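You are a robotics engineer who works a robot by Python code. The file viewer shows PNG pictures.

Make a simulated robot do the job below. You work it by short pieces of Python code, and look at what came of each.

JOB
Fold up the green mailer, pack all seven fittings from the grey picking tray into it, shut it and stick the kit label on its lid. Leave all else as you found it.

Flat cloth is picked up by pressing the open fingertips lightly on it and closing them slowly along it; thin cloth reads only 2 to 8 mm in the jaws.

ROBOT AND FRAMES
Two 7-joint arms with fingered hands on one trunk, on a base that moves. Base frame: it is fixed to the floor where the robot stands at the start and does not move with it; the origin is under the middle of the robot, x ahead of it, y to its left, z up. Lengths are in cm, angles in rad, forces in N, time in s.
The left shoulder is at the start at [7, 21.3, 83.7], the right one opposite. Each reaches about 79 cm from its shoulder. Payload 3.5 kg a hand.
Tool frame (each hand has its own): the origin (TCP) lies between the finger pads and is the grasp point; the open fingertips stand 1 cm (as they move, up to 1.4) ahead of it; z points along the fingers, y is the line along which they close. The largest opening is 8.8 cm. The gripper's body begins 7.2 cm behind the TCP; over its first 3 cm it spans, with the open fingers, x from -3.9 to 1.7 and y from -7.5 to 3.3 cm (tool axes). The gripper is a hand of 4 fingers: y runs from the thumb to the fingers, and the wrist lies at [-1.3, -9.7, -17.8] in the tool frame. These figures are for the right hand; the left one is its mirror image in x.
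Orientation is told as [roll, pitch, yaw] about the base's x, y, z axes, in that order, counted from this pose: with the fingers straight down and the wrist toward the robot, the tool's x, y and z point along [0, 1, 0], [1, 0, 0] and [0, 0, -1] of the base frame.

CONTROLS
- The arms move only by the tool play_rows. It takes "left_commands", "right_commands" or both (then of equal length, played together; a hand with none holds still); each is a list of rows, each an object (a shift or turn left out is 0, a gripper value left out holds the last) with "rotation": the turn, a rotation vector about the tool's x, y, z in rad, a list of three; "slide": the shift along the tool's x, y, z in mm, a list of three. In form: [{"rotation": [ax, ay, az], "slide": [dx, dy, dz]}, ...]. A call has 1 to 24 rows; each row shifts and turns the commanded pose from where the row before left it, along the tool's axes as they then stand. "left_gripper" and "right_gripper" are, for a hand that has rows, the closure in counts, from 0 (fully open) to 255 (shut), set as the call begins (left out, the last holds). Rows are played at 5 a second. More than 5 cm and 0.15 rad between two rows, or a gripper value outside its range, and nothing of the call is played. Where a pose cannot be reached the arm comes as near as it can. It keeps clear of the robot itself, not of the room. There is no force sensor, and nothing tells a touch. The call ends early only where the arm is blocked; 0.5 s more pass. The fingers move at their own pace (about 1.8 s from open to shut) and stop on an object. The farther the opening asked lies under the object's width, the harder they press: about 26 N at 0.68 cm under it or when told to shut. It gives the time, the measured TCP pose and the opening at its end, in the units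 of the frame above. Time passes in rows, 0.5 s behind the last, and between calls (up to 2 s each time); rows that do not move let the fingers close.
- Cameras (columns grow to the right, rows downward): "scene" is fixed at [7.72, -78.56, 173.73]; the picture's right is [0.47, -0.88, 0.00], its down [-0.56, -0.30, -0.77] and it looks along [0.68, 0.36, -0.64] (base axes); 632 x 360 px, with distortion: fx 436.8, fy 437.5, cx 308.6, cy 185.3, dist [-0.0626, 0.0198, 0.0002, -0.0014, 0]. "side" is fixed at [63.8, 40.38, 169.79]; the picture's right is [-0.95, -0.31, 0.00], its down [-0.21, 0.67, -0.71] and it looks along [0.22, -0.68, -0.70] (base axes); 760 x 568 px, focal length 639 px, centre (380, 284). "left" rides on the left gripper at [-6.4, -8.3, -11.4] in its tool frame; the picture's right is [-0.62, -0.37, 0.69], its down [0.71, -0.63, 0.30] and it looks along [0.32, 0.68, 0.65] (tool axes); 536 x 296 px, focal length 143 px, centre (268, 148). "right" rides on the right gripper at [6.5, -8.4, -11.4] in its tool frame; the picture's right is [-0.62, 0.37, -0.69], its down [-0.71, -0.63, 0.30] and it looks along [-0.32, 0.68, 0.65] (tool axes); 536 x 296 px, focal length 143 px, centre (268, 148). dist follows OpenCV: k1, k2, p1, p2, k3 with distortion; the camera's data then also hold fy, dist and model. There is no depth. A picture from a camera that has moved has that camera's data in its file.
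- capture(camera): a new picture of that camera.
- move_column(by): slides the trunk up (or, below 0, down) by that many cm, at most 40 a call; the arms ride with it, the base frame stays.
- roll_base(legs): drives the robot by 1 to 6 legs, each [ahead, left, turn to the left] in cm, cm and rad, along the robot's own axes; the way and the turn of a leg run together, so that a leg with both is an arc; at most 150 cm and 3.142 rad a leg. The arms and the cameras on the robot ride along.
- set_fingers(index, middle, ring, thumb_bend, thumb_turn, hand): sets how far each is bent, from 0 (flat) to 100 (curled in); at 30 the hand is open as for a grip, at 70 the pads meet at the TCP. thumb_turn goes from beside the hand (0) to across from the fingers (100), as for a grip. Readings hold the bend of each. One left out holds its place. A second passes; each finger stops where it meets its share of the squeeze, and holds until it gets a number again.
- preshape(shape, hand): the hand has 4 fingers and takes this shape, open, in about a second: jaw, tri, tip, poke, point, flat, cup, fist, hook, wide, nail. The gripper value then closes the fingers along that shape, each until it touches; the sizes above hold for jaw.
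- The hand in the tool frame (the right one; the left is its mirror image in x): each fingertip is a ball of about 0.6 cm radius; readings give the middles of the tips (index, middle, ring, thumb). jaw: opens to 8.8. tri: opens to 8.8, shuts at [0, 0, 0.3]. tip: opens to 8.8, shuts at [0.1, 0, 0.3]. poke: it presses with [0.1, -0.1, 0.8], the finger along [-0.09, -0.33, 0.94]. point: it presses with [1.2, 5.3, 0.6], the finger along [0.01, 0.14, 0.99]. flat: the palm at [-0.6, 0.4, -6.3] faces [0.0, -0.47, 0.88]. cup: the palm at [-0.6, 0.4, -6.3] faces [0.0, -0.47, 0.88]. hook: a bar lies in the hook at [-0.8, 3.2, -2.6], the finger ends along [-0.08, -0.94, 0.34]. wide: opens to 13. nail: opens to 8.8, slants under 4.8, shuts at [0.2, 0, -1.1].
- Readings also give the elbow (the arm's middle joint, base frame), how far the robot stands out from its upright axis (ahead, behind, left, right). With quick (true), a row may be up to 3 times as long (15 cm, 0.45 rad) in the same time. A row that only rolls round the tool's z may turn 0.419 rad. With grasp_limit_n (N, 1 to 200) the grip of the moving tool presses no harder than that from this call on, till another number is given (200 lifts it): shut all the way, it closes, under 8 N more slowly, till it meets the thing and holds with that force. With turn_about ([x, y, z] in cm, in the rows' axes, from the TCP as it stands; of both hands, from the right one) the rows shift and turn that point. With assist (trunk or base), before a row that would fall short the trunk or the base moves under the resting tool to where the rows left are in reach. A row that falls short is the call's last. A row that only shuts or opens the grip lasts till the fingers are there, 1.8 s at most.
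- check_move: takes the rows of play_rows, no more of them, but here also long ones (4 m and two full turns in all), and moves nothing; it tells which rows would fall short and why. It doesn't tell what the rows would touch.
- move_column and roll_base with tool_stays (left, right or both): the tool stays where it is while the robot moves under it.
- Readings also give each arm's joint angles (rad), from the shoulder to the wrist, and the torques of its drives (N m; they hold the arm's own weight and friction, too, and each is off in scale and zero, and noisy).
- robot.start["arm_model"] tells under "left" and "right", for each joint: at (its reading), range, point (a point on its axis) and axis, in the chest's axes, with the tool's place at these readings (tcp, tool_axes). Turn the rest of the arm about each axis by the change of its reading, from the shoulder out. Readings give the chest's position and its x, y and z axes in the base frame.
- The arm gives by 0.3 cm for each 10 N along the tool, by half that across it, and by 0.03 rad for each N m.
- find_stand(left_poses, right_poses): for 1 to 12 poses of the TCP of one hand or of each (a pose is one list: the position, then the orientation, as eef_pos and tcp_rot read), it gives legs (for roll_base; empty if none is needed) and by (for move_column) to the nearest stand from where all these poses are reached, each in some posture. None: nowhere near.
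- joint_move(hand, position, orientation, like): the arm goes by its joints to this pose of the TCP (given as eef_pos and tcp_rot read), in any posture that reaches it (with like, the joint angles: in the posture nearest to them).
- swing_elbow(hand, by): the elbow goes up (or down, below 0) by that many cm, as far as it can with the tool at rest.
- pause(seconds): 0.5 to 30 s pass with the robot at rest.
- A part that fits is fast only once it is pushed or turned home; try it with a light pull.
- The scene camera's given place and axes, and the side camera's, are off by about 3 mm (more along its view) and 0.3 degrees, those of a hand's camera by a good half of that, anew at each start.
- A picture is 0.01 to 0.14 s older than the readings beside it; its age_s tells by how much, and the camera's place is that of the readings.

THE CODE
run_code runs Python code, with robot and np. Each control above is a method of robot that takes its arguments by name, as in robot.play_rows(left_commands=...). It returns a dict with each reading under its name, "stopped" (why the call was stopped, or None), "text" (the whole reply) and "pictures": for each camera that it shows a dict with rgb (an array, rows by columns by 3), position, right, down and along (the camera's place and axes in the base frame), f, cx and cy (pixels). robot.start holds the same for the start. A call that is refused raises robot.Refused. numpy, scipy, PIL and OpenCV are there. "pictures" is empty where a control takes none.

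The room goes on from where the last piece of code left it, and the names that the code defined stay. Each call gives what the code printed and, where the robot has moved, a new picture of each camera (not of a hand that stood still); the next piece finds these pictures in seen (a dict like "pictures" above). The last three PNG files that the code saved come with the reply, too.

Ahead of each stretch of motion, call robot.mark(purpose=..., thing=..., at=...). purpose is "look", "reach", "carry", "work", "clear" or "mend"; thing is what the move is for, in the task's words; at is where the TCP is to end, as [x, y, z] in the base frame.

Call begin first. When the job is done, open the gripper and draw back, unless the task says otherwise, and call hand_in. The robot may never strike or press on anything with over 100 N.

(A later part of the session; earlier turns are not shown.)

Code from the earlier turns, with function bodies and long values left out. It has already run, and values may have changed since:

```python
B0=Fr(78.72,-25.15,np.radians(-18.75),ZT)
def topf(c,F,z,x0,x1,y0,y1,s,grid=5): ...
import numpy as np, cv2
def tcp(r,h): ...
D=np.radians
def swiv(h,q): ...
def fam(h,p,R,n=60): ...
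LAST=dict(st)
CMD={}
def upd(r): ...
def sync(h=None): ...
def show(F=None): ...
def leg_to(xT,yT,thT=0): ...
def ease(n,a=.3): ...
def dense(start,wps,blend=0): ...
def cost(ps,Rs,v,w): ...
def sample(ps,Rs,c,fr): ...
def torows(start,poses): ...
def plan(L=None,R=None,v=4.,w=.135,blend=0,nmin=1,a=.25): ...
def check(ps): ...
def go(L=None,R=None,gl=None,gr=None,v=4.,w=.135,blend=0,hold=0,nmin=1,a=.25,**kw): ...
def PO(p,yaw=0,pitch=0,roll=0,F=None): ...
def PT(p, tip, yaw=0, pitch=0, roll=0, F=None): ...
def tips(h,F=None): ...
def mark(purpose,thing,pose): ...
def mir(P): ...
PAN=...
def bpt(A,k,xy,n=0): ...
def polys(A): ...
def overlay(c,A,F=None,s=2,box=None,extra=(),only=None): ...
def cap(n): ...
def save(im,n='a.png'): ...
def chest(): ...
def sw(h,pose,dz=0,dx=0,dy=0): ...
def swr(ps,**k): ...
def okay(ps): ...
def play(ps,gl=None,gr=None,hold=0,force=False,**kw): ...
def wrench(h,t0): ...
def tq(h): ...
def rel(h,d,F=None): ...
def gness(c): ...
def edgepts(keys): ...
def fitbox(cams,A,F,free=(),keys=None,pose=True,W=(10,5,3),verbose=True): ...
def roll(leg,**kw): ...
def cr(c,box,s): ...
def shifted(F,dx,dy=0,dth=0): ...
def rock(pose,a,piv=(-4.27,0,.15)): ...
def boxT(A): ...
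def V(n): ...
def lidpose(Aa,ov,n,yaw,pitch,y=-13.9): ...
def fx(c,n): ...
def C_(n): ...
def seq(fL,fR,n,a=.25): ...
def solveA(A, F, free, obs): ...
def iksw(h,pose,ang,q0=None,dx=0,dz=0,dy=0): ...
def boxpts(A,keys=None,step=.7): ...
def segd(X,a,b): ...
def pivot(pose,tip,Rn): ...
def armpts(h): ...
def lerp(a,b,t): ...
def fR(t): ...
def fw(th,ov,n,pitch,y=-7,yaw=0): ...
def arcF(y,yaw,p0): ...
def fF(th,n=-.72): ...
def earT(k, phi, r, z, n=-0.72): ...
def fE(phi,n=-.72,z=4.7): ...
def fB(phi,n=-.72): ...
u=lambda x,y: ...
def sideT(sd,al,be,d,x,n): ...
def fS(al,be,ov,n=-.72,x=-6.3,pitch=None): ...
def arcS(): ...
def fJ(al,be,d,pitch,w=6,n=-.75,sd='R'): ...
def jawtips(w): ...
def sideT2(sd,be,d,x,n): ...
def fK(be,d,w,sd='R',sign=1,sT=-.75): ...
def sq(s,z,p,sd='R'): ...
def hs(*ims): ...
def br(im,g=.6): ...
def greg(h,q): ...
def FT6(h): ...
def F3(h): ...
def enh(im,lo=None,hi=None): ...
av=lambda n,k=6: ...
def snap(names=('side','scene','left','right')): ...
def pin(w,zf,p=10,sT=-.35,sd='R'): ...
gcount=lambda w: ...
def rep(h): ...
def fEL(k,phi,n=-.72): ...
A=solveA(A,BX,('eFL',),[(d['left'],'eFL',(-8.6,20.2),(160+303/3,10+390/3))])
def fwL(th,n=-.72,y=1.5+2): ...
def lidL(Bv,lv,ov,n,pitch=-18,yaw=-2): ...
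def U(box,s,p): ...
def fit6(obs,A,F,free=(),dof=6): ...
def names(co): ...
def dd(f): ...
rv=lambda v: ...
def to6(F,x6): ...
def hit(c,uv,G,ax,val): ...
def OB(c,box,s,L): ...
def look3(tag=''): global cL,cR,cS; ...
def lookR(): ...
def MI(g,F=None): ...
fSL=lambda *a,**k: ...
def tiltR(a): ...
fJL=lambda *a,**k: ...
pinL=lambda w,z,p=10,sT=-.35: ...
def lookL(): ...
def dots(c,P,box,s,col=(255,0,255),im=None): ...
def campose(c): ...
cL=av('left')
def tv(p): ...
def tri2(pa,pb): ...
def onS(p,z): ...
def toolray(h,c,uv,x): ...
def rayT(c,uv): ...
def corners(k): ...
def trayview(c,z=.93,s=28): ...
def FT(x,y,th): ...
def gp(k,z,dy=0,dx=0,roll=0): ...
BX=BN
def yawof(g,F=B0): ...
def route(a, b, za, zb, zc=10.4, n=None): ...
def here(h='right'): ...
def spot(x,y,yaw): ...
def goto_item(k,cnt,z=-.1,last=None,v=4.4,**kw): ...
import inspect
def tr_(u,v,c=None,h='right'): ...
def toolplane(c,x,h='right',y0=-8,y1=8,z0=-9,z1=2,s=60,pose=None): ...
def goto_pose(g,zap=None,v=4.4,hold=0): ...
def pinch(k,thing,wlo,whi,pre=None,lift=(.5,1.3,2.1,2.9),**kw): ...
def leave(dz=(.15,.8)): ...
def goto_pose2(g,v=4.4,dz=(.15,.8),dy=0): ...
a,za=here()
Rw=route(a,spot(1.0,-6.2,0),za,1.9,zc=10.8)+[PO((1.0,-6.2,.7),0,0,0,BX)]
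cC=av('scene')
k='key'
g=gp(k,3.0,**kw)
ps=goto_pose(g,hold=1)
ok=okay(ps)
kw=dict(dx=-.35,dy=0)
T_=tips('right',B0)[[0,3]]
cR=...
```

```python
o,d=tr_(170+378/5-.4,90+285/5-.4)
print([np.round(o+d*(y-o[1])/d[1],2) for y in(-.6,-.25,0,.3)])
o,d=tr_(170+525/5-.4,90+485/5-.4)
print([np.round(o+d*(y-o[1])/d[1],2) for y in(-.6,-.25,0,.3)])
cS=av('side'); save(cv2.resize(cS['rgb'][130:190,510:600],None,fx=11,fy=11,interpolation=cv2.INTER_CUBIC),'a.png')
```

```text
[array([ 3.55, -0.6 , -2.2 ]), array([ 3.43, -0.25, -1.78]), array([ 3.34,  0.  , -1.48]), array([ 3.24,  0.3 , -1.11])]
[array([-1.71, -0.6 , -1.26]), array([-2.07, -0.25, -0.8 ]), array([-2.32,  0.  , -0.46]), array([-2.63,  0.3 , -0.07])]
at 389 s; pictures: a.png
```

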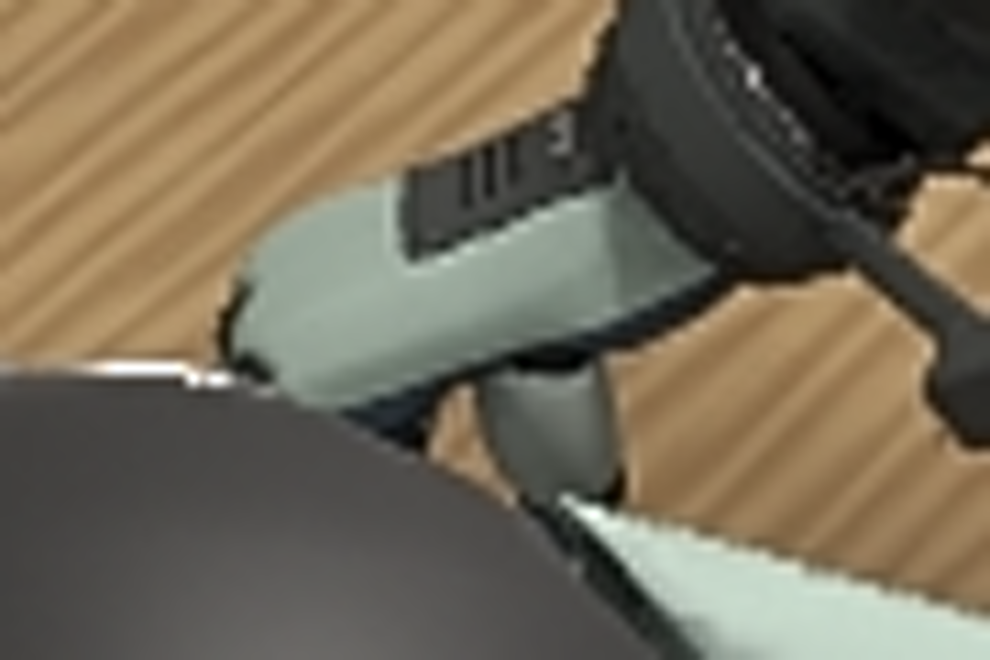

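```python
a,za=here()
Rw=route(a,spot(-.5,.3,90),za,2.6,zc=12)+[PO((-.5,.3,1.25),90,0,0,BX)]
ps=plan(None,Rw,v=3.6,blend=3)
print(len(ps['right']),okay(ps))
mark('carry','black key',ps['right'][-1])
play(ps)
show(BX)
cR=av('right'); save(cv2.resize(cR['rgb'][0:296,100:420],None,fx=3.5,fy=3.5,interpolation=cv2.INTER_CUBIC),'b.png')
```

```text
18 (True, 'every row is in reach')
l [-1.07 19.96 14.  ] rpy [  0.3  -0.1 -89.7] w 4.42  err [-0.07 -0.04  0.  ] [-0.1 -0.3  0.3] q [ 2.45  0.81  0.    1.92  0.03 -0.67 -2.06]
r [-0.36  0.47  1.21] rpy [ 0.1  0.3 89.9] w 0.39  err [ 0.14  0.17 -0.04] [-0.3  0.1 -0.1] q [ 1.66  0.05  0.76  1.58  0.11 -0.09 -1.57]
 base [-45.2  -19.35] -0.5 chest 40.4 stopped None t 392.8
at 393 s; pictures: scene, right, side, b.png
```

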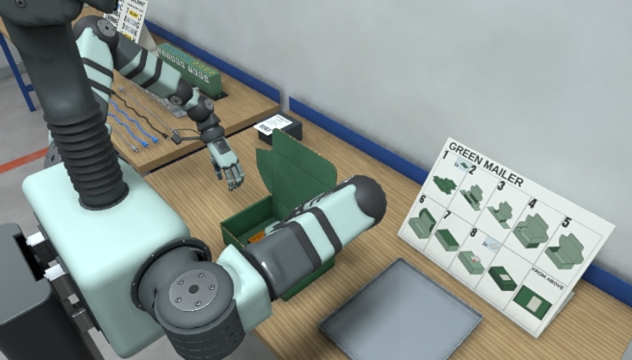

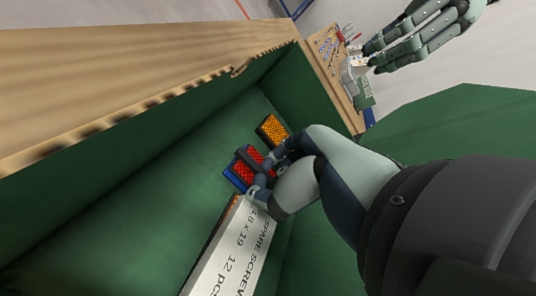

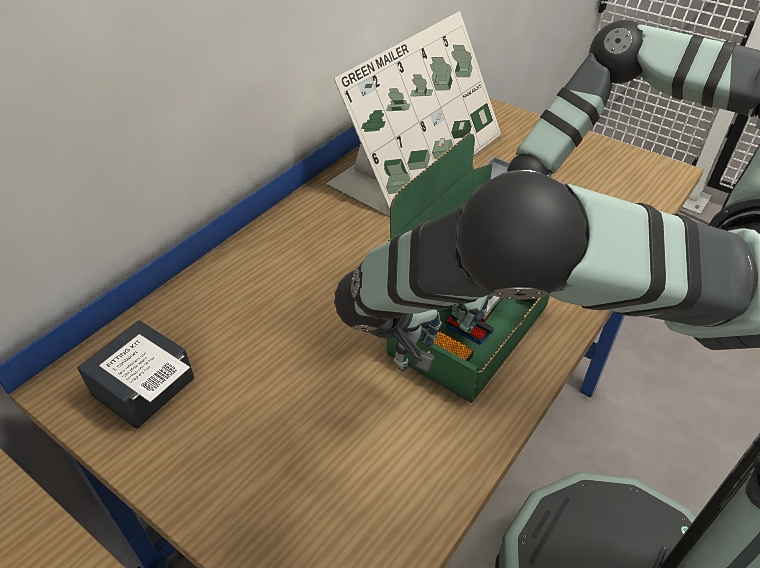

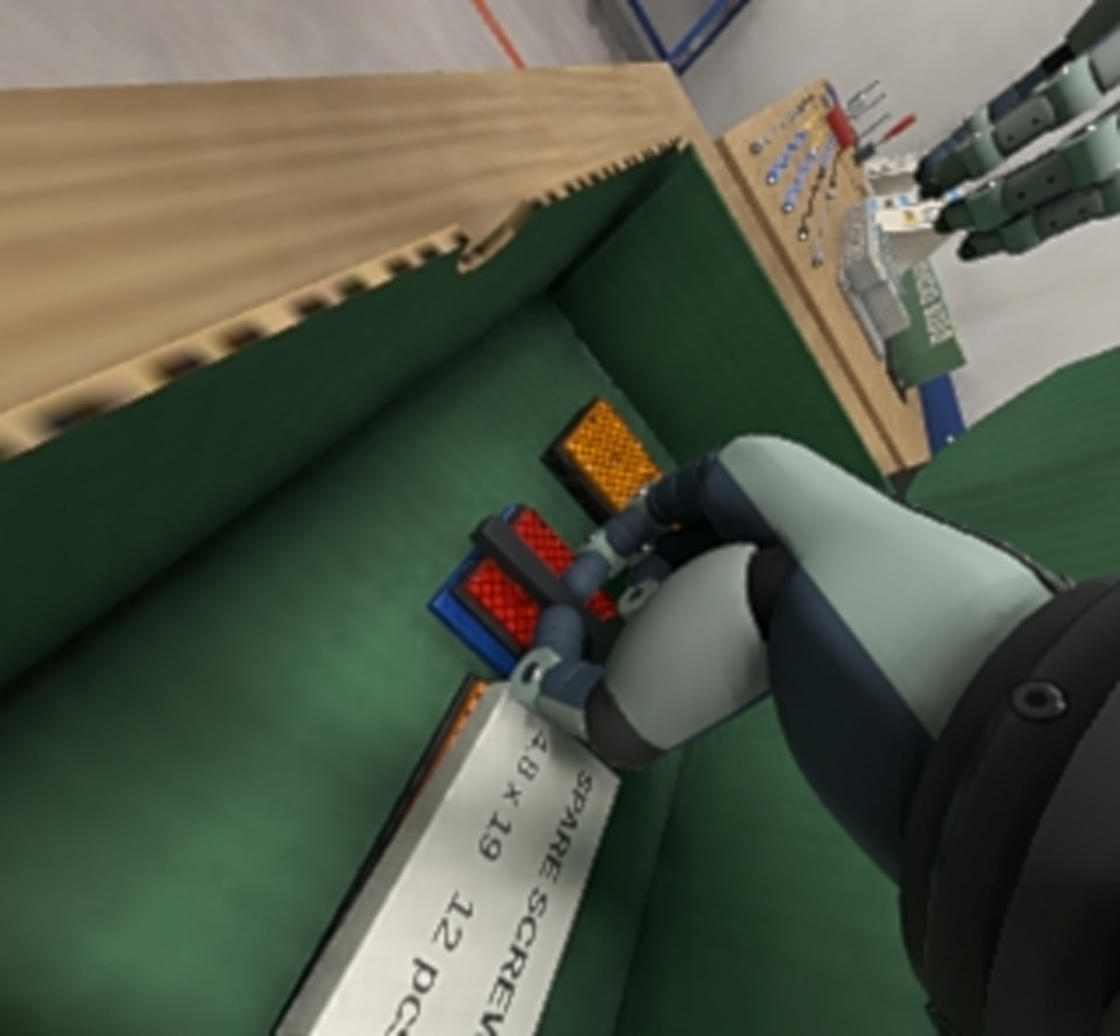

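```python
print(PAN.keys())
for n in PAN:
    if n in('lid','dL','dR','tuck','dustL','dustR','T','B') or 'd' in n[:1] or 't' in n[:1]: print(n,PAN[n])
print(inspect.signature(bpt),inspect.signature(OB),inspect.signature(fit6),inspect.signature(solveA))
look3(); cC=av('scene')
save(overlay(cS,A,BX,4,(360,110,580,410)),'a.png'); save(overlay(cC,A,BX,6,(200,120,380,310)),'b.png'); save(overlay(cL,A,BX,2.4),'c.png')
```

```text
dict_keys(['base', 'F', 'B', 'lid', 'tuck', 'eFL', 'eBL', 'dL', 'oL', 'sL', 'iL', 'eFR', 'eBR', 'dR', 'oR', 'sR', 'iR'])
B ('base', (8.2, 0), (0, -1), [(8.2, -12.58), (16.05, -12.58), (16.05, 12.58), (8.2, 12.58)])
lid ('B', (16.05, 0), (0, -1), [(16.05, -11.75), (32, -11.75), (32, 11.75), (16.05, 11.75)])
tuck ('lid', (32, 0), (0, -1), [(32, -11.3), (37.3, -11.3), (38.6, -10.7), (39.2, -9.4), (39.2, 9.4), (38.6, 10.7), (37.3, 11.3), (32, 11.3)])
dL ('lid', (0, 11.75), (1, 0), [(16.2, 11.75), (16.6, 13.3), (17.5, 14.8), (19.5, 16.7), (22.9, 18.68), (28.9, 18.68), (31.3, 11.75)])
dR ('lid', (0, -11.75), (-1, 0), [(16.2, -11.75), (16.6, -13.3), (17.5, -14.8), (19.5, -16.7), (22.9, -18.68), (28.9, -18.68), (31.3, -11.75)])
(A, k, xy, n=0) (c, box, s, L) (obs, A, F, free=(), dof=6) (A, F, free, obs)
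at 393 s; pictures: a.png, b.png, c.png
```

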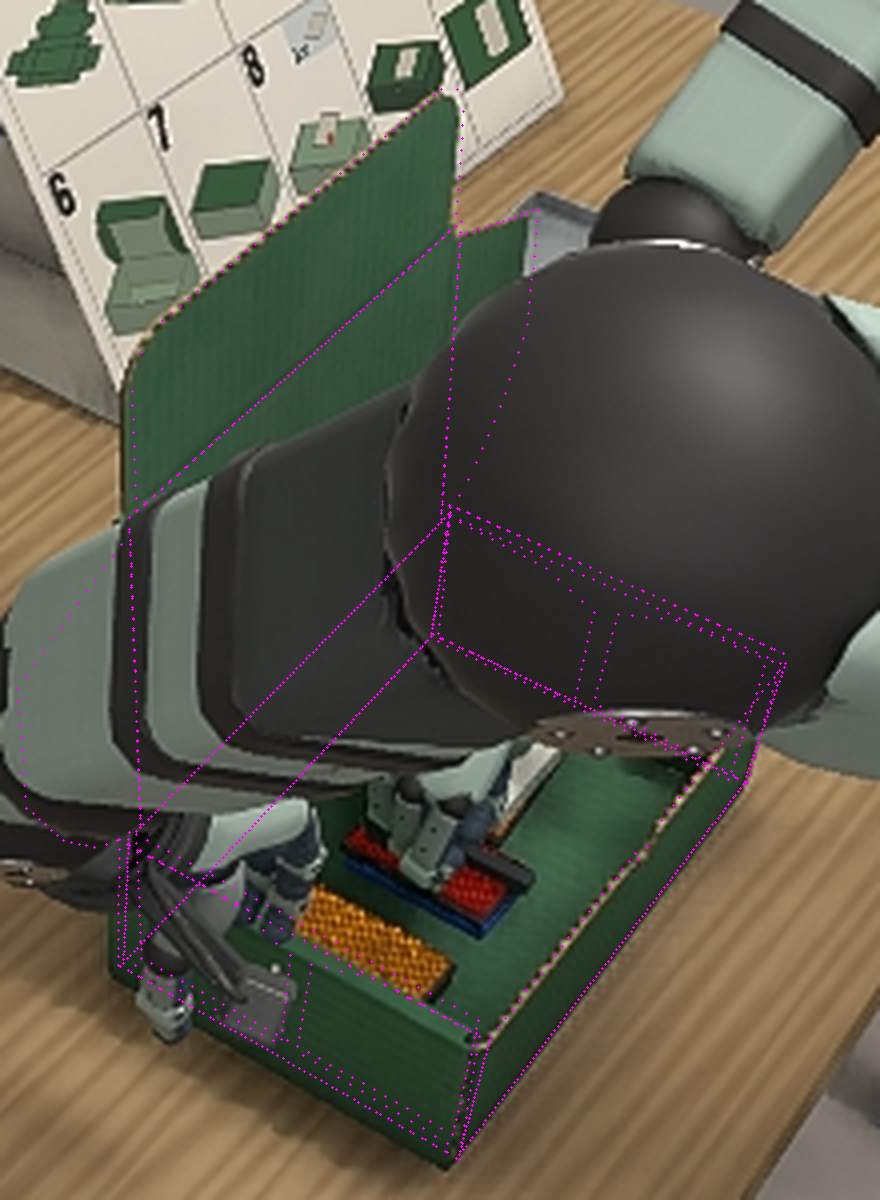

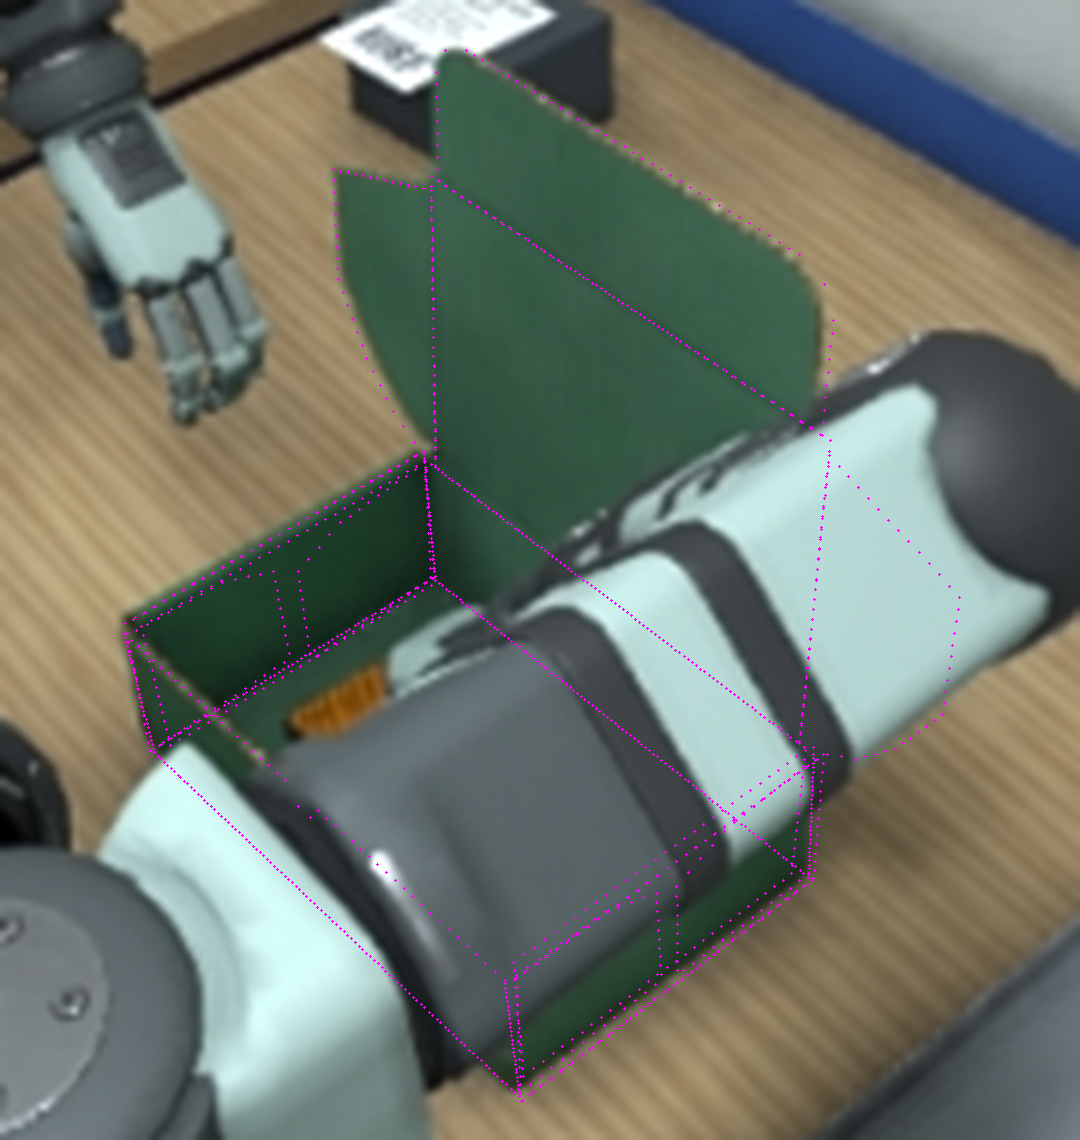

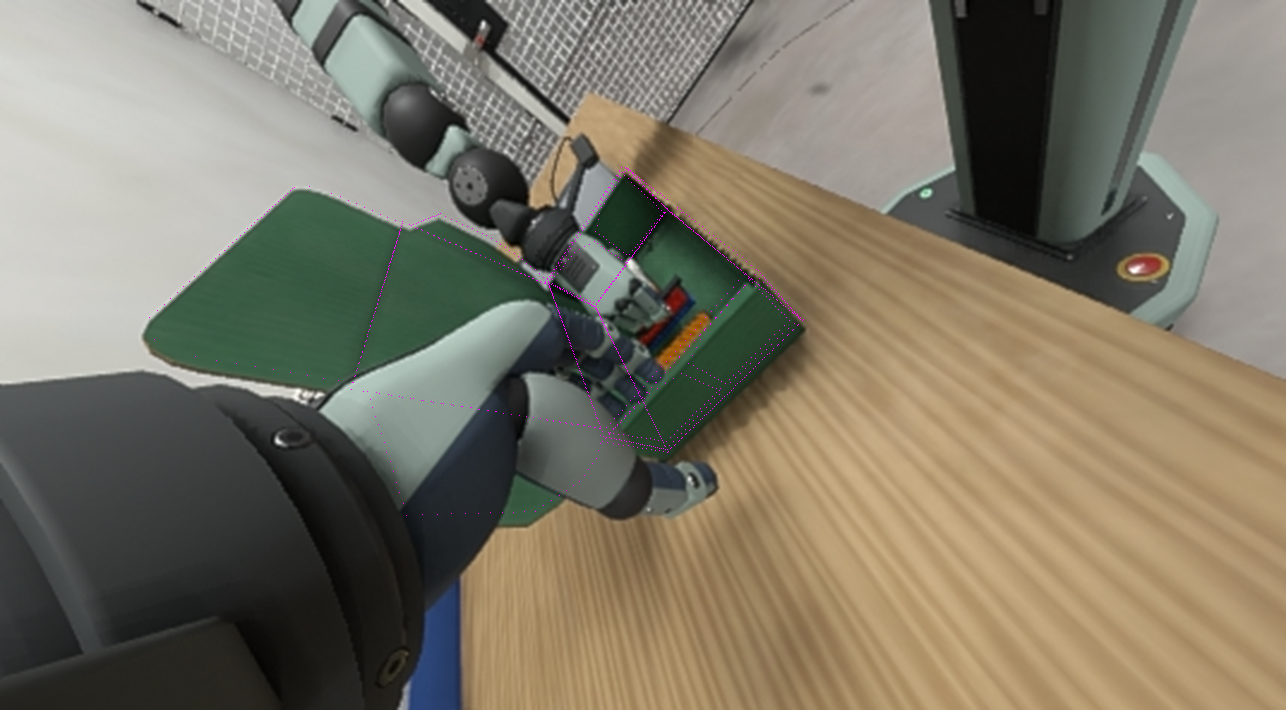

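```python
obs=OB(cS,(360,110),4,[('base',(-8.2,12.78),(452,1165)),('base',(8.2,12.78),(111,972)),('dR',(28.9,-18.68),(527,218)),('lid',(32,-11.3),(458,235)),('lid',(32,11.3),(122,520))])
obs+=OB(cC,(200,120),6,[('dL',(28.9,18.68),(334,168)),('base',(-8.2,-12.78),(522,1092)),('base',(8.2,-12.78),(808,872)),('base',(-8.2,12.78),(150,745))])
obs+=OB(cL,(0,0),2.4,[('base',(-8.2,12.78),(805,328)),('base',(8.2,12.78),(672,455)),('dR',(28.9,-18.68),(441,221)),('dL',(28.9,18.68),(528,524))])
r_=fit6(obs,A,BX,free=('lid',),dof=3)
print(r_)
for k_,xy in [('lid',(32,0)),('lid',(16.05,0)),('dL',(28.9,18.68)),('dR',(28.9,-18.68)),('tuck',(39.2,0))]: print(k_,np.round(bpt(A,k_,xy),2))
```

```text
dx,dy,dth,dz,ry,rx [0.15 0.45 0.38] {'lid': np.float64(-3.3)}
res [ -0.4  -0.3   0.4   0.2   0.8  -0.9  -2.2  -0.9   2.3  -0.1  -1.6  -0.4  -0.2  -0.2  -0.1  -0.3  -0.3  -0.1   0.2  -1.5  -0.9   0.6  -0.5  -2.  -50.5   0.3]
({'B': 91, 'lid': np.float64(-3.294968798999134), 'F': 87, 'eFR': 90, 'eBR': 90, 'oR': 89, 'sR': 90, 'iR': 90, 'eFL': 90, 'eBL': 92, 'oL': 89, 'sL': 90, 'iL': 90}, array([0.15, 0.45, 0.38]))
lid [ 8.9   0.   23.98]
lid [8.06 0.   8.05]
dL [ 8.74 18.68 20.88]
dR [  8.74 -18.68  20.88]
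tuck [ 9.27  0.   31.17]
at 393 s; pictures: none, as the robot has not moved
```

```python
A=r_[0]; BX=shifted(BX,*r_[1][:3]); A.setdefault('dL',0); A.setdefault('dR',0); A.setdefault('tuck',0)
print(np.round(B0.l(BX.w([0,0,0])),2)); show(BX)
def lidframe(A_=None):
    A_=A_ or A
    o=bpt(A_,'lid',(16.05,0)); ez=bpt(A_,'lid',(17.05,0))-o; ey=np.array([0,1.,0]); ex=np.cross(ey,ez)
    return o,ex,ey,ez
def flapP(phi,psi,b,a,tau,dn=0,back=0,thumb_out=True,off=(0,0,0),A_=None):
    o,ex,ey,ez=lidframe(A_)
    eb=lambda f:np.cos(D(f))*ey-np.sin(D(f))*ex
    nn=lambda f:np.cos(D(f))*ex+np.sin(D(f))*ey
    y=-nn(psi) if thumb_out else nn(psi); z=-np.sin(D(tau))*eb(psi)-np.cos(D(tau))*ez; x=np.cross(y,z)
    p=o+a*ez+11.75*ey+b*eb(phi)+dn*nn(phi)-back*z+np.array(off)
    return BX.w(p),BX.R@np.c_[x,y,z]
print(D(180))
import re
def chk(L,R):
    ps={}
    if L: ps['left']=L
    if R: ps['right']=R
    return okay(ps)
for tau in (0,25,45,65):
  for p0 in (0,15,30):
    out=[]
    for h in('left','right'):
        M=(lambda p:p) if h=='left' else MI
        pre=[PO((0,22,20),-100,0,0,BX)] if h=='left' else [PO((0,0,12),90,0,0,BX),PO((0,-18,22),100,0,0,BX)]
        W=pre+[M(flapP(0,p0,5.3,11.3,tau,back=5))]+[M(flapP(f,max(f,p0),5.3,11.3,tau)) for f in(0,30,60,90,128)]
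        ps=plan(W if h=='left' else None,W if h=='right' else None,v=12,w=.4)
        n=len(ps[h]); 
        if n>24: ps[h]=[ps[h][int(i)] for i in np.linspace(0,n-1,24)]
        out.append(str(okay(ps))[:110])
    print(tau,p0,out)
```

```text
[ -3.85 -11.55   0.  ]
l [-1.09 19.52 14.  ] rpy [  0.3  -0.1 -90.1] w 4.42  err [-0.07 -0.04  0.  ] [-0.1 -0.3  0.3] q [ 2.45  0.81  0.    1.92  0.03 -0.67 -2.06]
r [-0.52  0.02  1.21] rpy [ 0.1  0.3 89.5] w 0.39  err [ 0.14  0.16 -0.04] [-0.3  0.1 -0.1] q [ 1.66  0.05  0.76  1.58  0.11 -0.09 -1.57]
 base [-45.2  -19.35] -0.5 chest 40.4 stopped None t 392.8
3.141592653589793
0 0 ["(True, 'every row is in reach')", "(True, 'every row is in reach')"]
0 15 ["(True, 'every row is in reach')", "(True, 'every row is in reach')"]
0 30 ["(True, 'every row is in reach')", "(True, 'every row is in reach')"]
25 0 ["(True, 'every row is in reach')", "(True, 'every row is in reach')"]
25 15 ["(True, 'every row is in reach')", "(True, 'every row is in reach')"]
25 30 ["(True, 'every row is in reach')", "(True, 'every row is in reach')"]
45 0 ["(True, 'every row is in reach')", "(True, 'every row is in reach')"]
45 15 ["(True, 'every row is in reach')", "(True, 'every row is in reach')"]
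45 30 ["(True, 'every row is in reach')", "(True, 'every row is in reach')"]
65 0 ["(False, 'left hand would fall short: row 6, 7, 12, 13, 14 (row 6: joint 6, 7 at its end (1 is at the shoulder)", "(True, 'every row is in reach')"]
65 15 ["(False, 'left hand would fall short: row 11, 12, 13 (row 11: joint 5, 7 at its end (1 is at the shoulder); sho", "(True, 'every row is in reach')"]
65 30 ["(False, 'left hand would fall short: row 9, 10, 11 (row 9: joint 5, 7 at its end (1 is at the shoulder); short", "(True, 'every row is in reach')"]
at 393 s; pictures: scene, side
```

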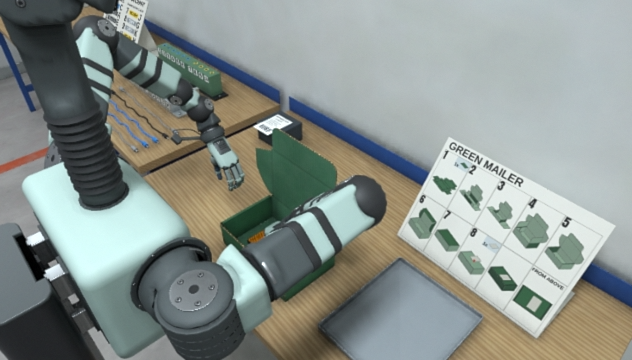

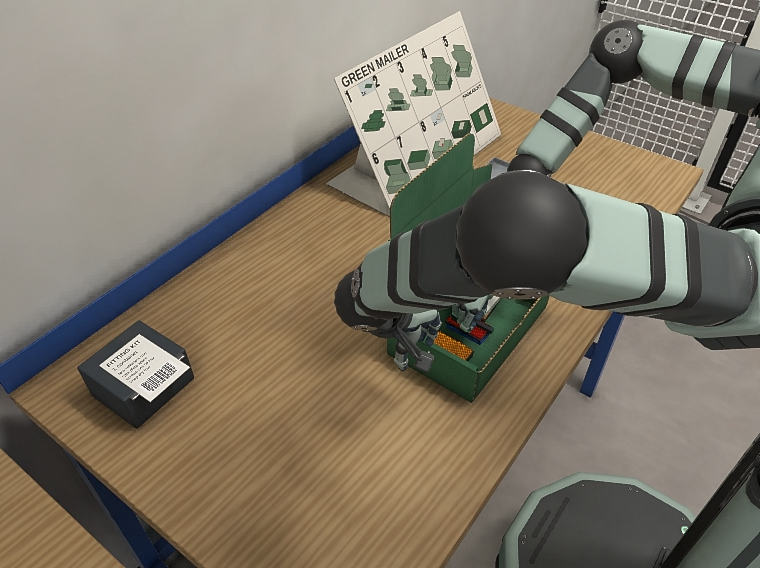

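```python
from matplotlib.path import Path as _MP
```

```text
Traceback (most recent call last):
  File "code183", line 2, in <module>
    from matplotlib.path import Path as _MP
ModuleNotFoundError: No module named 'matplotlib'
at 393 s; pictures: none, as the robot has not moved
```

```python
def hand_sph(h,w):
    S=[]
    for nm,x0,x1 in(('i',.5,.9),('m',-.9,-1.0),('r',-2.3,-2.9)):
        S+=[(nm+'T',x0,w/2+.63,.3,.6),(nm+'D',x0,w/2+1.0+.08*(8.8-w)*.5,-1.6,.75),(nm+'P',(x0+x1)/2,max(3.0,w/2+.7),-4.0,.95),(nm+'K',x1,2.6,-7,1.1)]
    S+=[('tT',0,-w/2-.63,.3,.6),('tD',0,-w/2-.9-.04*(8.8-w),-1.6,.75),('tP',0,-max(2.8,w/2+.3),-4.2,1.1),('tK',0,-2.8,-7,1.6)]
    S+=[('p1',-1.1,.4,-8.6,2.8),('p2',-1.1,-3.5,-10.8,2.9),('fl',-1.3,-6.3,-13,3.6),('wr',-1.3,-9.7,-17.8,3.8),('cam',6.5,-8.4,-11.4,2.0)]
    N=[s[0] for s in S]; X=np.array([s[1:] for s in S],float)
    if h=='left': X[:,0]*=-1
    return N,X[:,:3],X[:,3]
def polyd(Q,P):
    # distance of points Q from the flat convex polygon P
    n=np.cross(P[1]-P[0],P[2]-P[1]); 
    if np.linalg.norm(n)<1e-6: n=np.cross(P[1]-P[0],P[-1]-P[0])
    n/=np.linalg.norm(n); c_=P.mean(0); ins=np.ones(len(Q),bool); dm=np.full(len(Q),1e9)
    for i in range(len(P)):
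        a_,b_=P[i],P[(i+1)%len(P)]; e=b_-a_; m=np.cross(n,e); m*=np.sign(m@(c_-a_)); ins&=(Q-a_)@m>=0
        t=np.clip((Q-a_)@e/(e@e),0,1); dm=np.minimum(dm,np.linalg.norm(Q-a_-t[:,None]*e,axis=1))
    return np.where(ins,np.abs((Q-P[0])@n),dm)
def clear(h,pose,w,A_=None,panels=('lid','tuck','dL','dR','F','B','oL','oR','iL','iR'),skip=(),top=2):
    A_=A_ or A; N,X,r=hand_sph(h,w); Q=np.array([BX.l(pose[0]+pose[1]@x) for x in X]); out=[]
    for k_ in panels:
        P=np.array([bpt(A_,k_,xy) for xy in PAN[k_][3]]); d=polyd(Q,P)-r-.15
        for i,n_ in enumerate(N):
            if (k_,n_) in skip or (k_,'*') in skip: continue
            out.append((round(float(d[i]),1),k_,n_))
    return sorted(out)[:top]
TAU=40; GB,GA=5.1,11.2
pre=flapP(0,0,GB,GA,TAU,back=5.5)
print('pre',np.round(BX.l(pre[0]),1),clear('left',pre,8.8),clear('right',MI(pre),8.8))
for f in (0,30,60,90,110,125):
    A2=dict(A,dL=f,dR=f); p=flapP(f,f,GB,GA,TAU)
    print(f,np.round(BX.l(p[0]),1),clear('left',p,.3,A2,skip=[('dL','*')]),clear('left',p,4,A2,skip=[('dL','*')],top=1))
# fingertips on the flap (b,a)
p=flapP(0,0,GB,GA,TAU); o,ex,ey,ez=lidframe(); N,X,r=hand_sph('left',.3)
for n_,x in zip(N,X):
    if n_[1]=='T': q=BX.l(p[0]+p[1]@x)-o; print(n_,round(q@ey-11.75,2),round(q@ez,2),'edge',round(15.25-2.4*(q@ey-11.75)/6.93,2))
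mid=flapP(0,55,GB,GA,22); 
WR=[rel('right',(0,0,.8)),rel('right',(0,0,9)),(BX.w([-.5,-10,18]),MI(flapP(0,72,GB,GA,10))[1]),(BX.w([3,-21.5,24]),MI(flapP(0,30,GB,GA,30))[1]),MI(pre)]
WL=[CMD['left'],CMD['left'],(BX.w([-1,20.5,18]),flapP(0,72,GB,GA,10)[1]),(BX.w([3,22,24]),flapP(0,30,GB,GA,30)[1]),pre]
ps=plan(WL,WR,v=4.2,blend=3)
ps['right']=[CMD['right']]+ps['right']; ps['left']=[CMD['left']]+ps['left']
for l,r in zip(ps['left'],ps['right']): print(np.round(BX.l(l[0]),1),clear('left',l,4.4,top=1),np.round(BX.l(r[0]),1),clear('right',r,2,top=1))
print(len(ps['left']),okay(ps))
```

```text
pre [ 8.7 20.4 23.4] [(5.0, 'dL', 'iT'), (5.0, 'dL', 'tT')] [(5.0, 'dR', 'iT'), (5.0, 'dR', 'tT')]
0 [ 8.5 16.8 19.2] [(2.5, 'lid', 'rT'), (3.5, 'lid', 'mT')] [(3.3, 'lid', 'rT')]
30 [ 6.  16.2 19.3] [(2.5, 'lid', 'rT'), (3.5, 'lid', 'mT')] [(3.3, 'lid', 'rT')]
60 [ 4.1 14.3 19.4] [(2.5, 'lid', 'rT'), (3.5, 'lid', 'mT')] [(3.3, 'lid', 'rT')]
90 [ 3.4 11.8 19.4] [(2.4, 'lid', 'rT'), (3.5, 'lid', 'mT')] [(2.4, 'lid', 'rT')]
110 [ 3.7 10.  19.4] [(1.9, 'lid', 'rT'), (2.7, 'lid', 'rD')] [(1.3, 'lid', 'rT')]
125 [ 4.3  8.8 19.4] [(1.4, 'lid', 'rT'), (1.8, 'lid', 'rD')] [(0.3, 'lid', 'rT')]
iT 5.29 10.65 edge 13.42
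mT 4.22 11.55 edge 13.79
rT 3.15 12.45 edge 14.16
tT 4.91 10.97 edge 13.55
[-1.  19.6 14. ] [(5.5, 'dL', 'rK')] [-0.7 -0.1  1.2] [(2.7, 'F', 'cam')]
[-1.  19.6 14.3] [(5.6, 'dL', 'rK')] [-0.7 -0.1  2.2] [(3.6, 'F', 'cam')]
[-1.  19.8 14.9] [(5.9, 'dL', 'rK')] [-0.7 -0.1  4. ] [(4.1, 'lid', 'fl')]
[-1.  20.  15.7] [(6.4, 'dL', 'rK')] [-0.7 -0.1  6.6] [(4.2, 'lid', 'fl')]
[-1.  20.2 16.8] [(7.0, 'dL', 'rP')] [-0.6 -0.8 10.1] [(4.3, 'lid', 'fl')]
[-0.8 20.5 18. ] [(7.2, 'dL', 'rT')] [-0.6 -3.6 13. ] [(4.3, 'tuck', 'fl')]
[-0.4 20.7 18.9] [(7.2, 'dL', 'rT')] [-0.5 -6.9 15.5] [(4.4, 'tuck', 'fl')]
[ 0.2 20.9 19.7] [(7.0, 'dL', 'rT')] [ -0.3 -10.1  17.9] [(5.6, 'tuck', 'fl')]
[ 0.7 21.1 20.6] [(6.9, 'dL', 'rT')] [  0.1 -12.1  19.1] [(6.2, 'lid', 'rT')]
[ 1.3 21.3 21.4] [(6.4, 'dL', 'tT')] [  0.7 -14.   20.1] [(6.0, 'dR', 'rT')]
[ 1.8 21.6 22.2] [(5.9, 'dL', 'tT')] [  1.3 -15.8  21. ] [(5.4, 'dR', 'tT')]
[ 2.3 21.8 23. ] [(5.6, 'dL', 'tT')] [  1.9 -17.7  22. ] [(4.8, 'dR', 'tT')]
[ 3.  21.9 23.7] [(5.2, 'dL', 'tT')] [  2.4 -19.6  23. ] [(4.7, 'dR', 'tT')]
[ 3.9 21.7 23.9] [(4.5, 'dL', 'tT')] [  3.2 -21.   23.7] [(4.8, 'dR', 'tT')]
[ 5.1 21.4 23.8] [(3.6, 'dL', 'tT')] [  4.4 -21.2  23.9] [(4.1, 'dR', 'tT')]
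[ 6.2 21.1 23.7] [(3.0, 'dL', 'tT')] [  5.7 -21.   23.7] [(3.1, 'dR', 'tT')]
[ 7.2 20.8 23.6] [(2.8, 'dL', 'tT')] [  6.9 -20.7  23.6] [(2.5, 'dR', 'tT')]
[ 7.9 20.6 23.5] [(2.9, 'dL', 'tT')] [  7.8 -20.6  23.5] [(2.3, 'dR', 'tT')]
[ 8.4 20.5 23.5] [(3.1, 'dL', 'tT')] [  8.4 -20.4  23.5] [(2.4, 'dR', 'tT')]
[ 8.7 20.4 23.4] [(3.2, 'dL', 'iT')] [  8.7 -20.4  23.4] [(2.5, 'dR', 'iT')]
20 (True, 'every row is in reach')
at 393 s; pictures: scene, side
```

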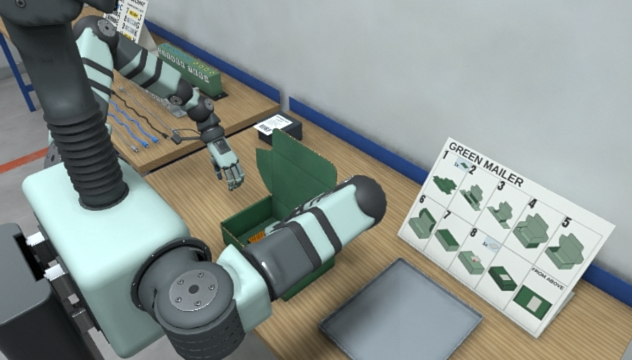

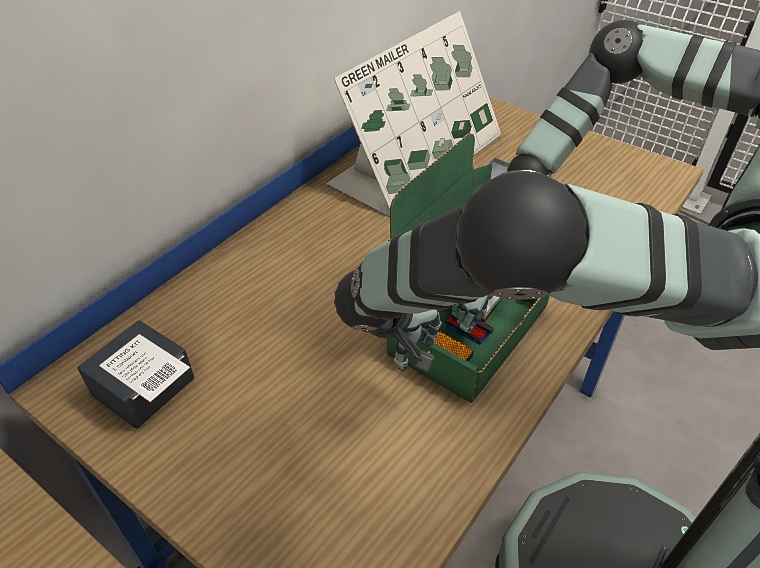

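```python
mark('reach','side flaps of the mailer lid',MI(flapP(0,0,5.4,GA,TAU)))
play(ps,gr=200)
upd(robot.preshape(shape='jaw',hand='right'))
show(BX)
look3(); cC=av('scene')
save(overlay(cS,A,BX,4,(340,90,580,410)),'a.png'); save(overlay(cR,A,BX,2.4),'b.png'); save(overlay(cL,A,BX,2.4),'c.png')
```

```text
l [ 8.67 20.3  23.52] rpy [  40.2   -2.3 -179.8] w 4.42  err [-0.01 -0.09  0.07] [-0.2  0.1  0.2] q [ 1.87  0.61  0.49  0.84 -0.45 -1.99 -2.98]
r [  8.9  -20.39  23.41] rpy [-39.9  -2.5 179.9] w 7.69  err [ 0.22  0.   -0.04] [-0.1  0.2 -0. ] q [ 1.88  0.38  0.62  1.02 -0.44 -1.72 -2.77]
 base [-45.2  -19.35] -0.5 chest 40.6 stopped None t 399.6
at 400 s; pictures: scene, right, left, side, a.png, b.png, c.png
```

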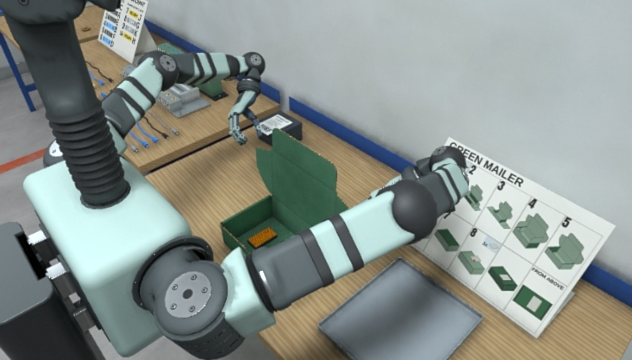

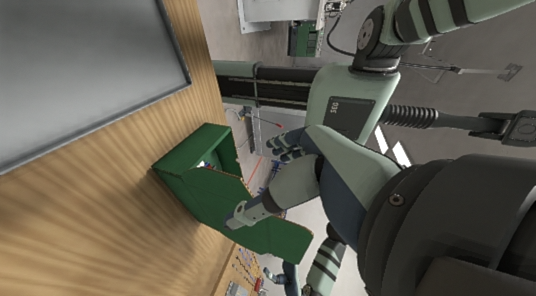

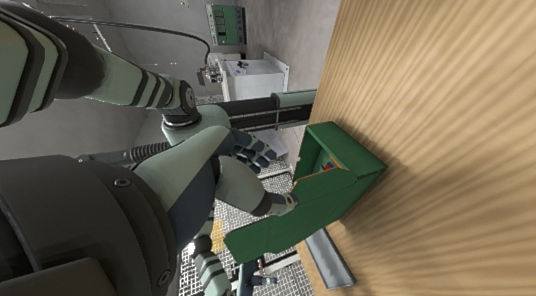

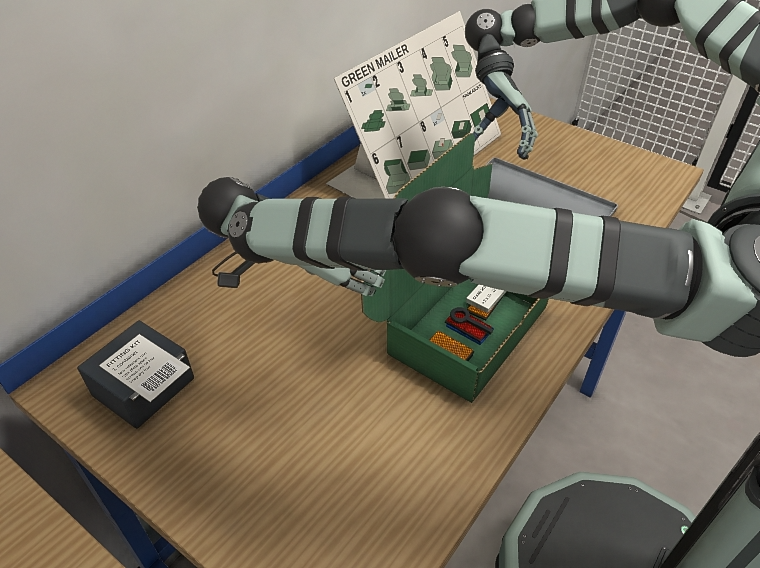

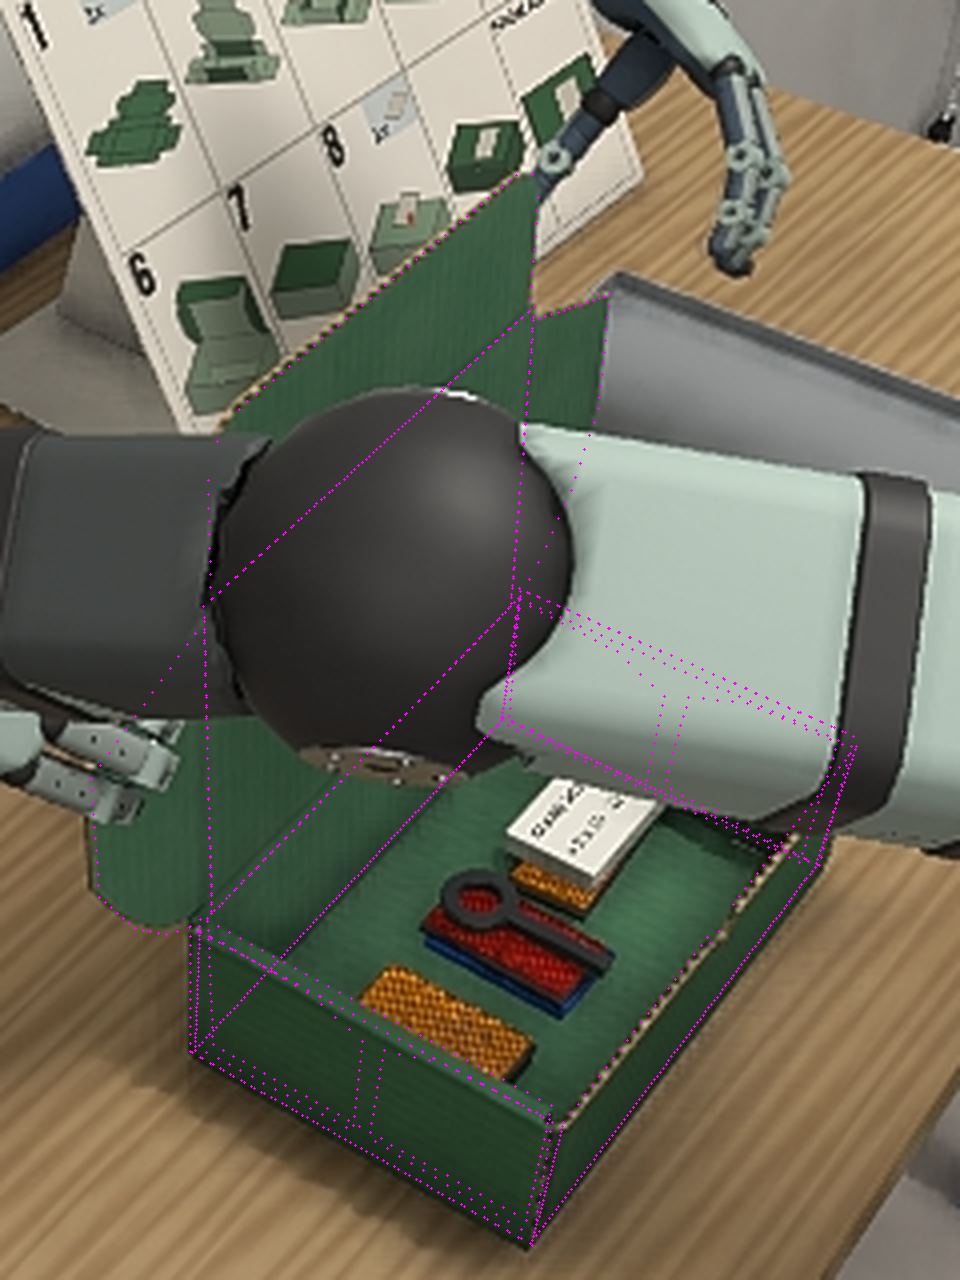

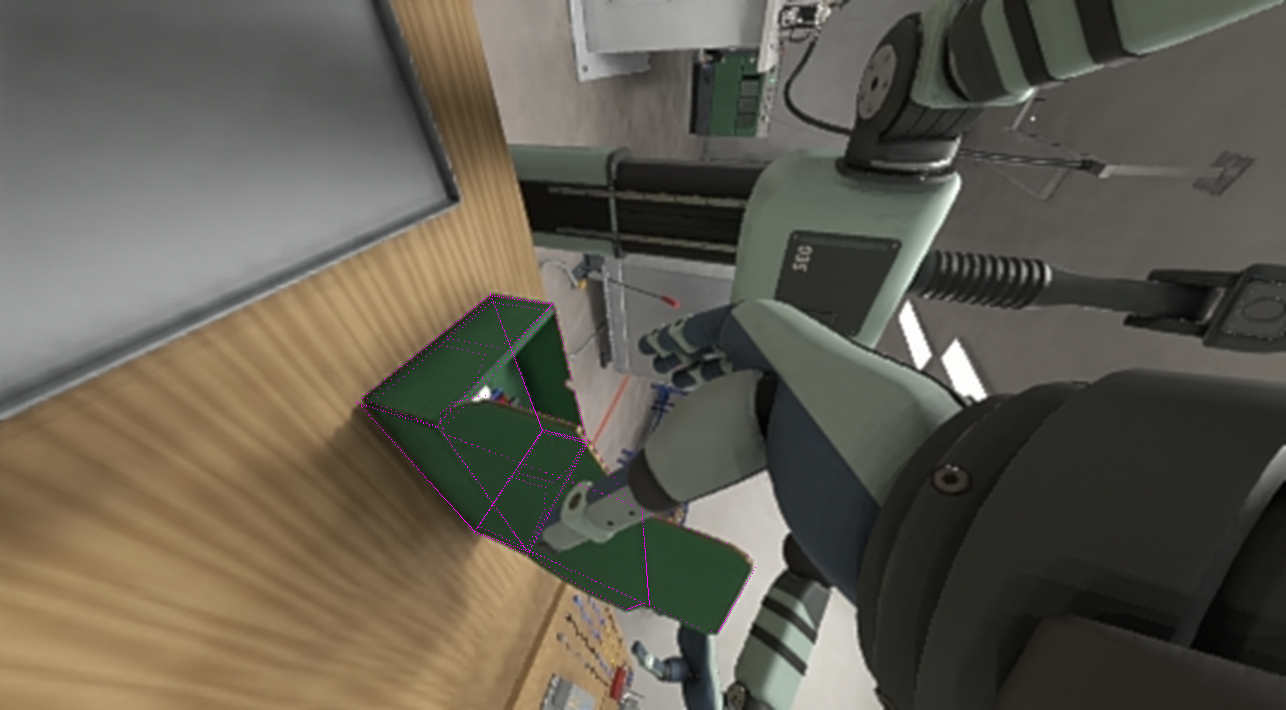

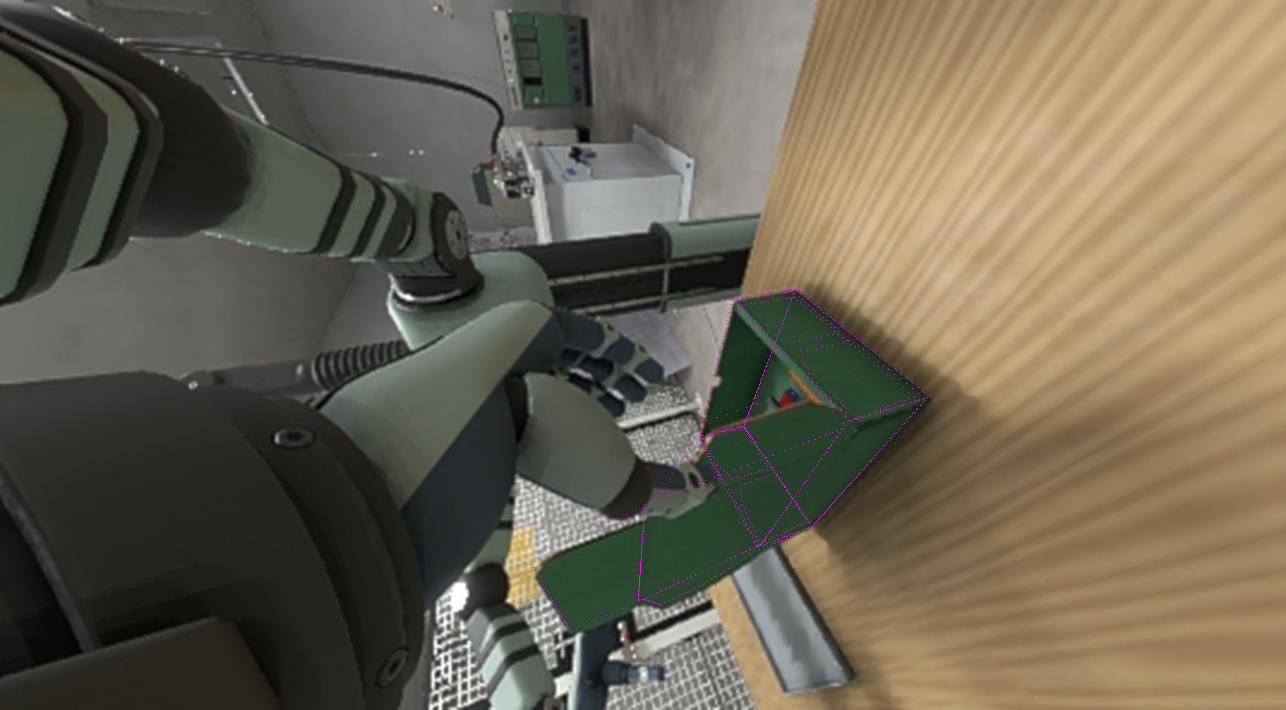

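```python
GB=5.4
Lw=[flapP(0,0,GB,GA,TAU,back=b_) for b_ in(4.6,3.3,2.0,.8,.2,0)]
ps={'left':Lw,'right':[MI(p) for p in Lw]}
ok=okay({h:ps[h]+[(flapP(f,f,GB,GA,TAU) if h=='left' else MI(flapP(f,f,GB,GA,TAU))) for f in range(10,131,10)] for h in ps}); print(ok)
if ok[0]:
    play(ps,gl=gcount(2.2),gr=gcount(2.2),grasp_limit_n=20)
    play({'left':[CMD['left']],'right':[CMD['right']]},gl=255,gr=255,hold=2,grasp_limit_n=20)
    show(BX); print(np.round(tips('left',BX),2)); print(np.round(tips('right',BX),2))
    look3()
    save(overlay(cS,A,BX,4,(340,90,580,410)),'a.png'); save(overlay(cR,A,BX,2.4),'b.png'); save(overlay(cL,A,BX,2.4),'c.png')
```

```text
(True, 'every row is in reach')
l [ 8.6  17.04 19.22] rpy [  40.2   -2.3 -179.9] w 0.01  err [ 0.09 -0.11 -0.02] [-0.2  0.1  0.1] q [ 1.78  0.57  0.49  0.87 -0.56 -1.88 -2.9 ]
r [  8.7  -17.13  19.15] rpy [ -40.1   -2.4 -179.9] w 0.0  err [ 0.19  0.02 -0.09] [0.1 0.1 0.1] q [ 1.78  0.3   0.6   0.98 -0.54 -1.63 -2.72]
 base [-45.2  -19.35] -0.5 chest 40.8 stopped None t 403.8
[[ 8.19 17.3  18.6 ]
 [ 8.18 16.12 19.7 ]
 [ 8.34 15.26 20.66]
 [ 9.22 16.97 19.03]]
[[  8.28 -17.25  18.74]
 [  8.25 -16.28  19.48]
 [  8.36 -15.31  20.57]
 [  9.18 -17.03  19.02]]
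at 404 s; pictures: scene, right, left, side, a.png, b.png, c.png
```

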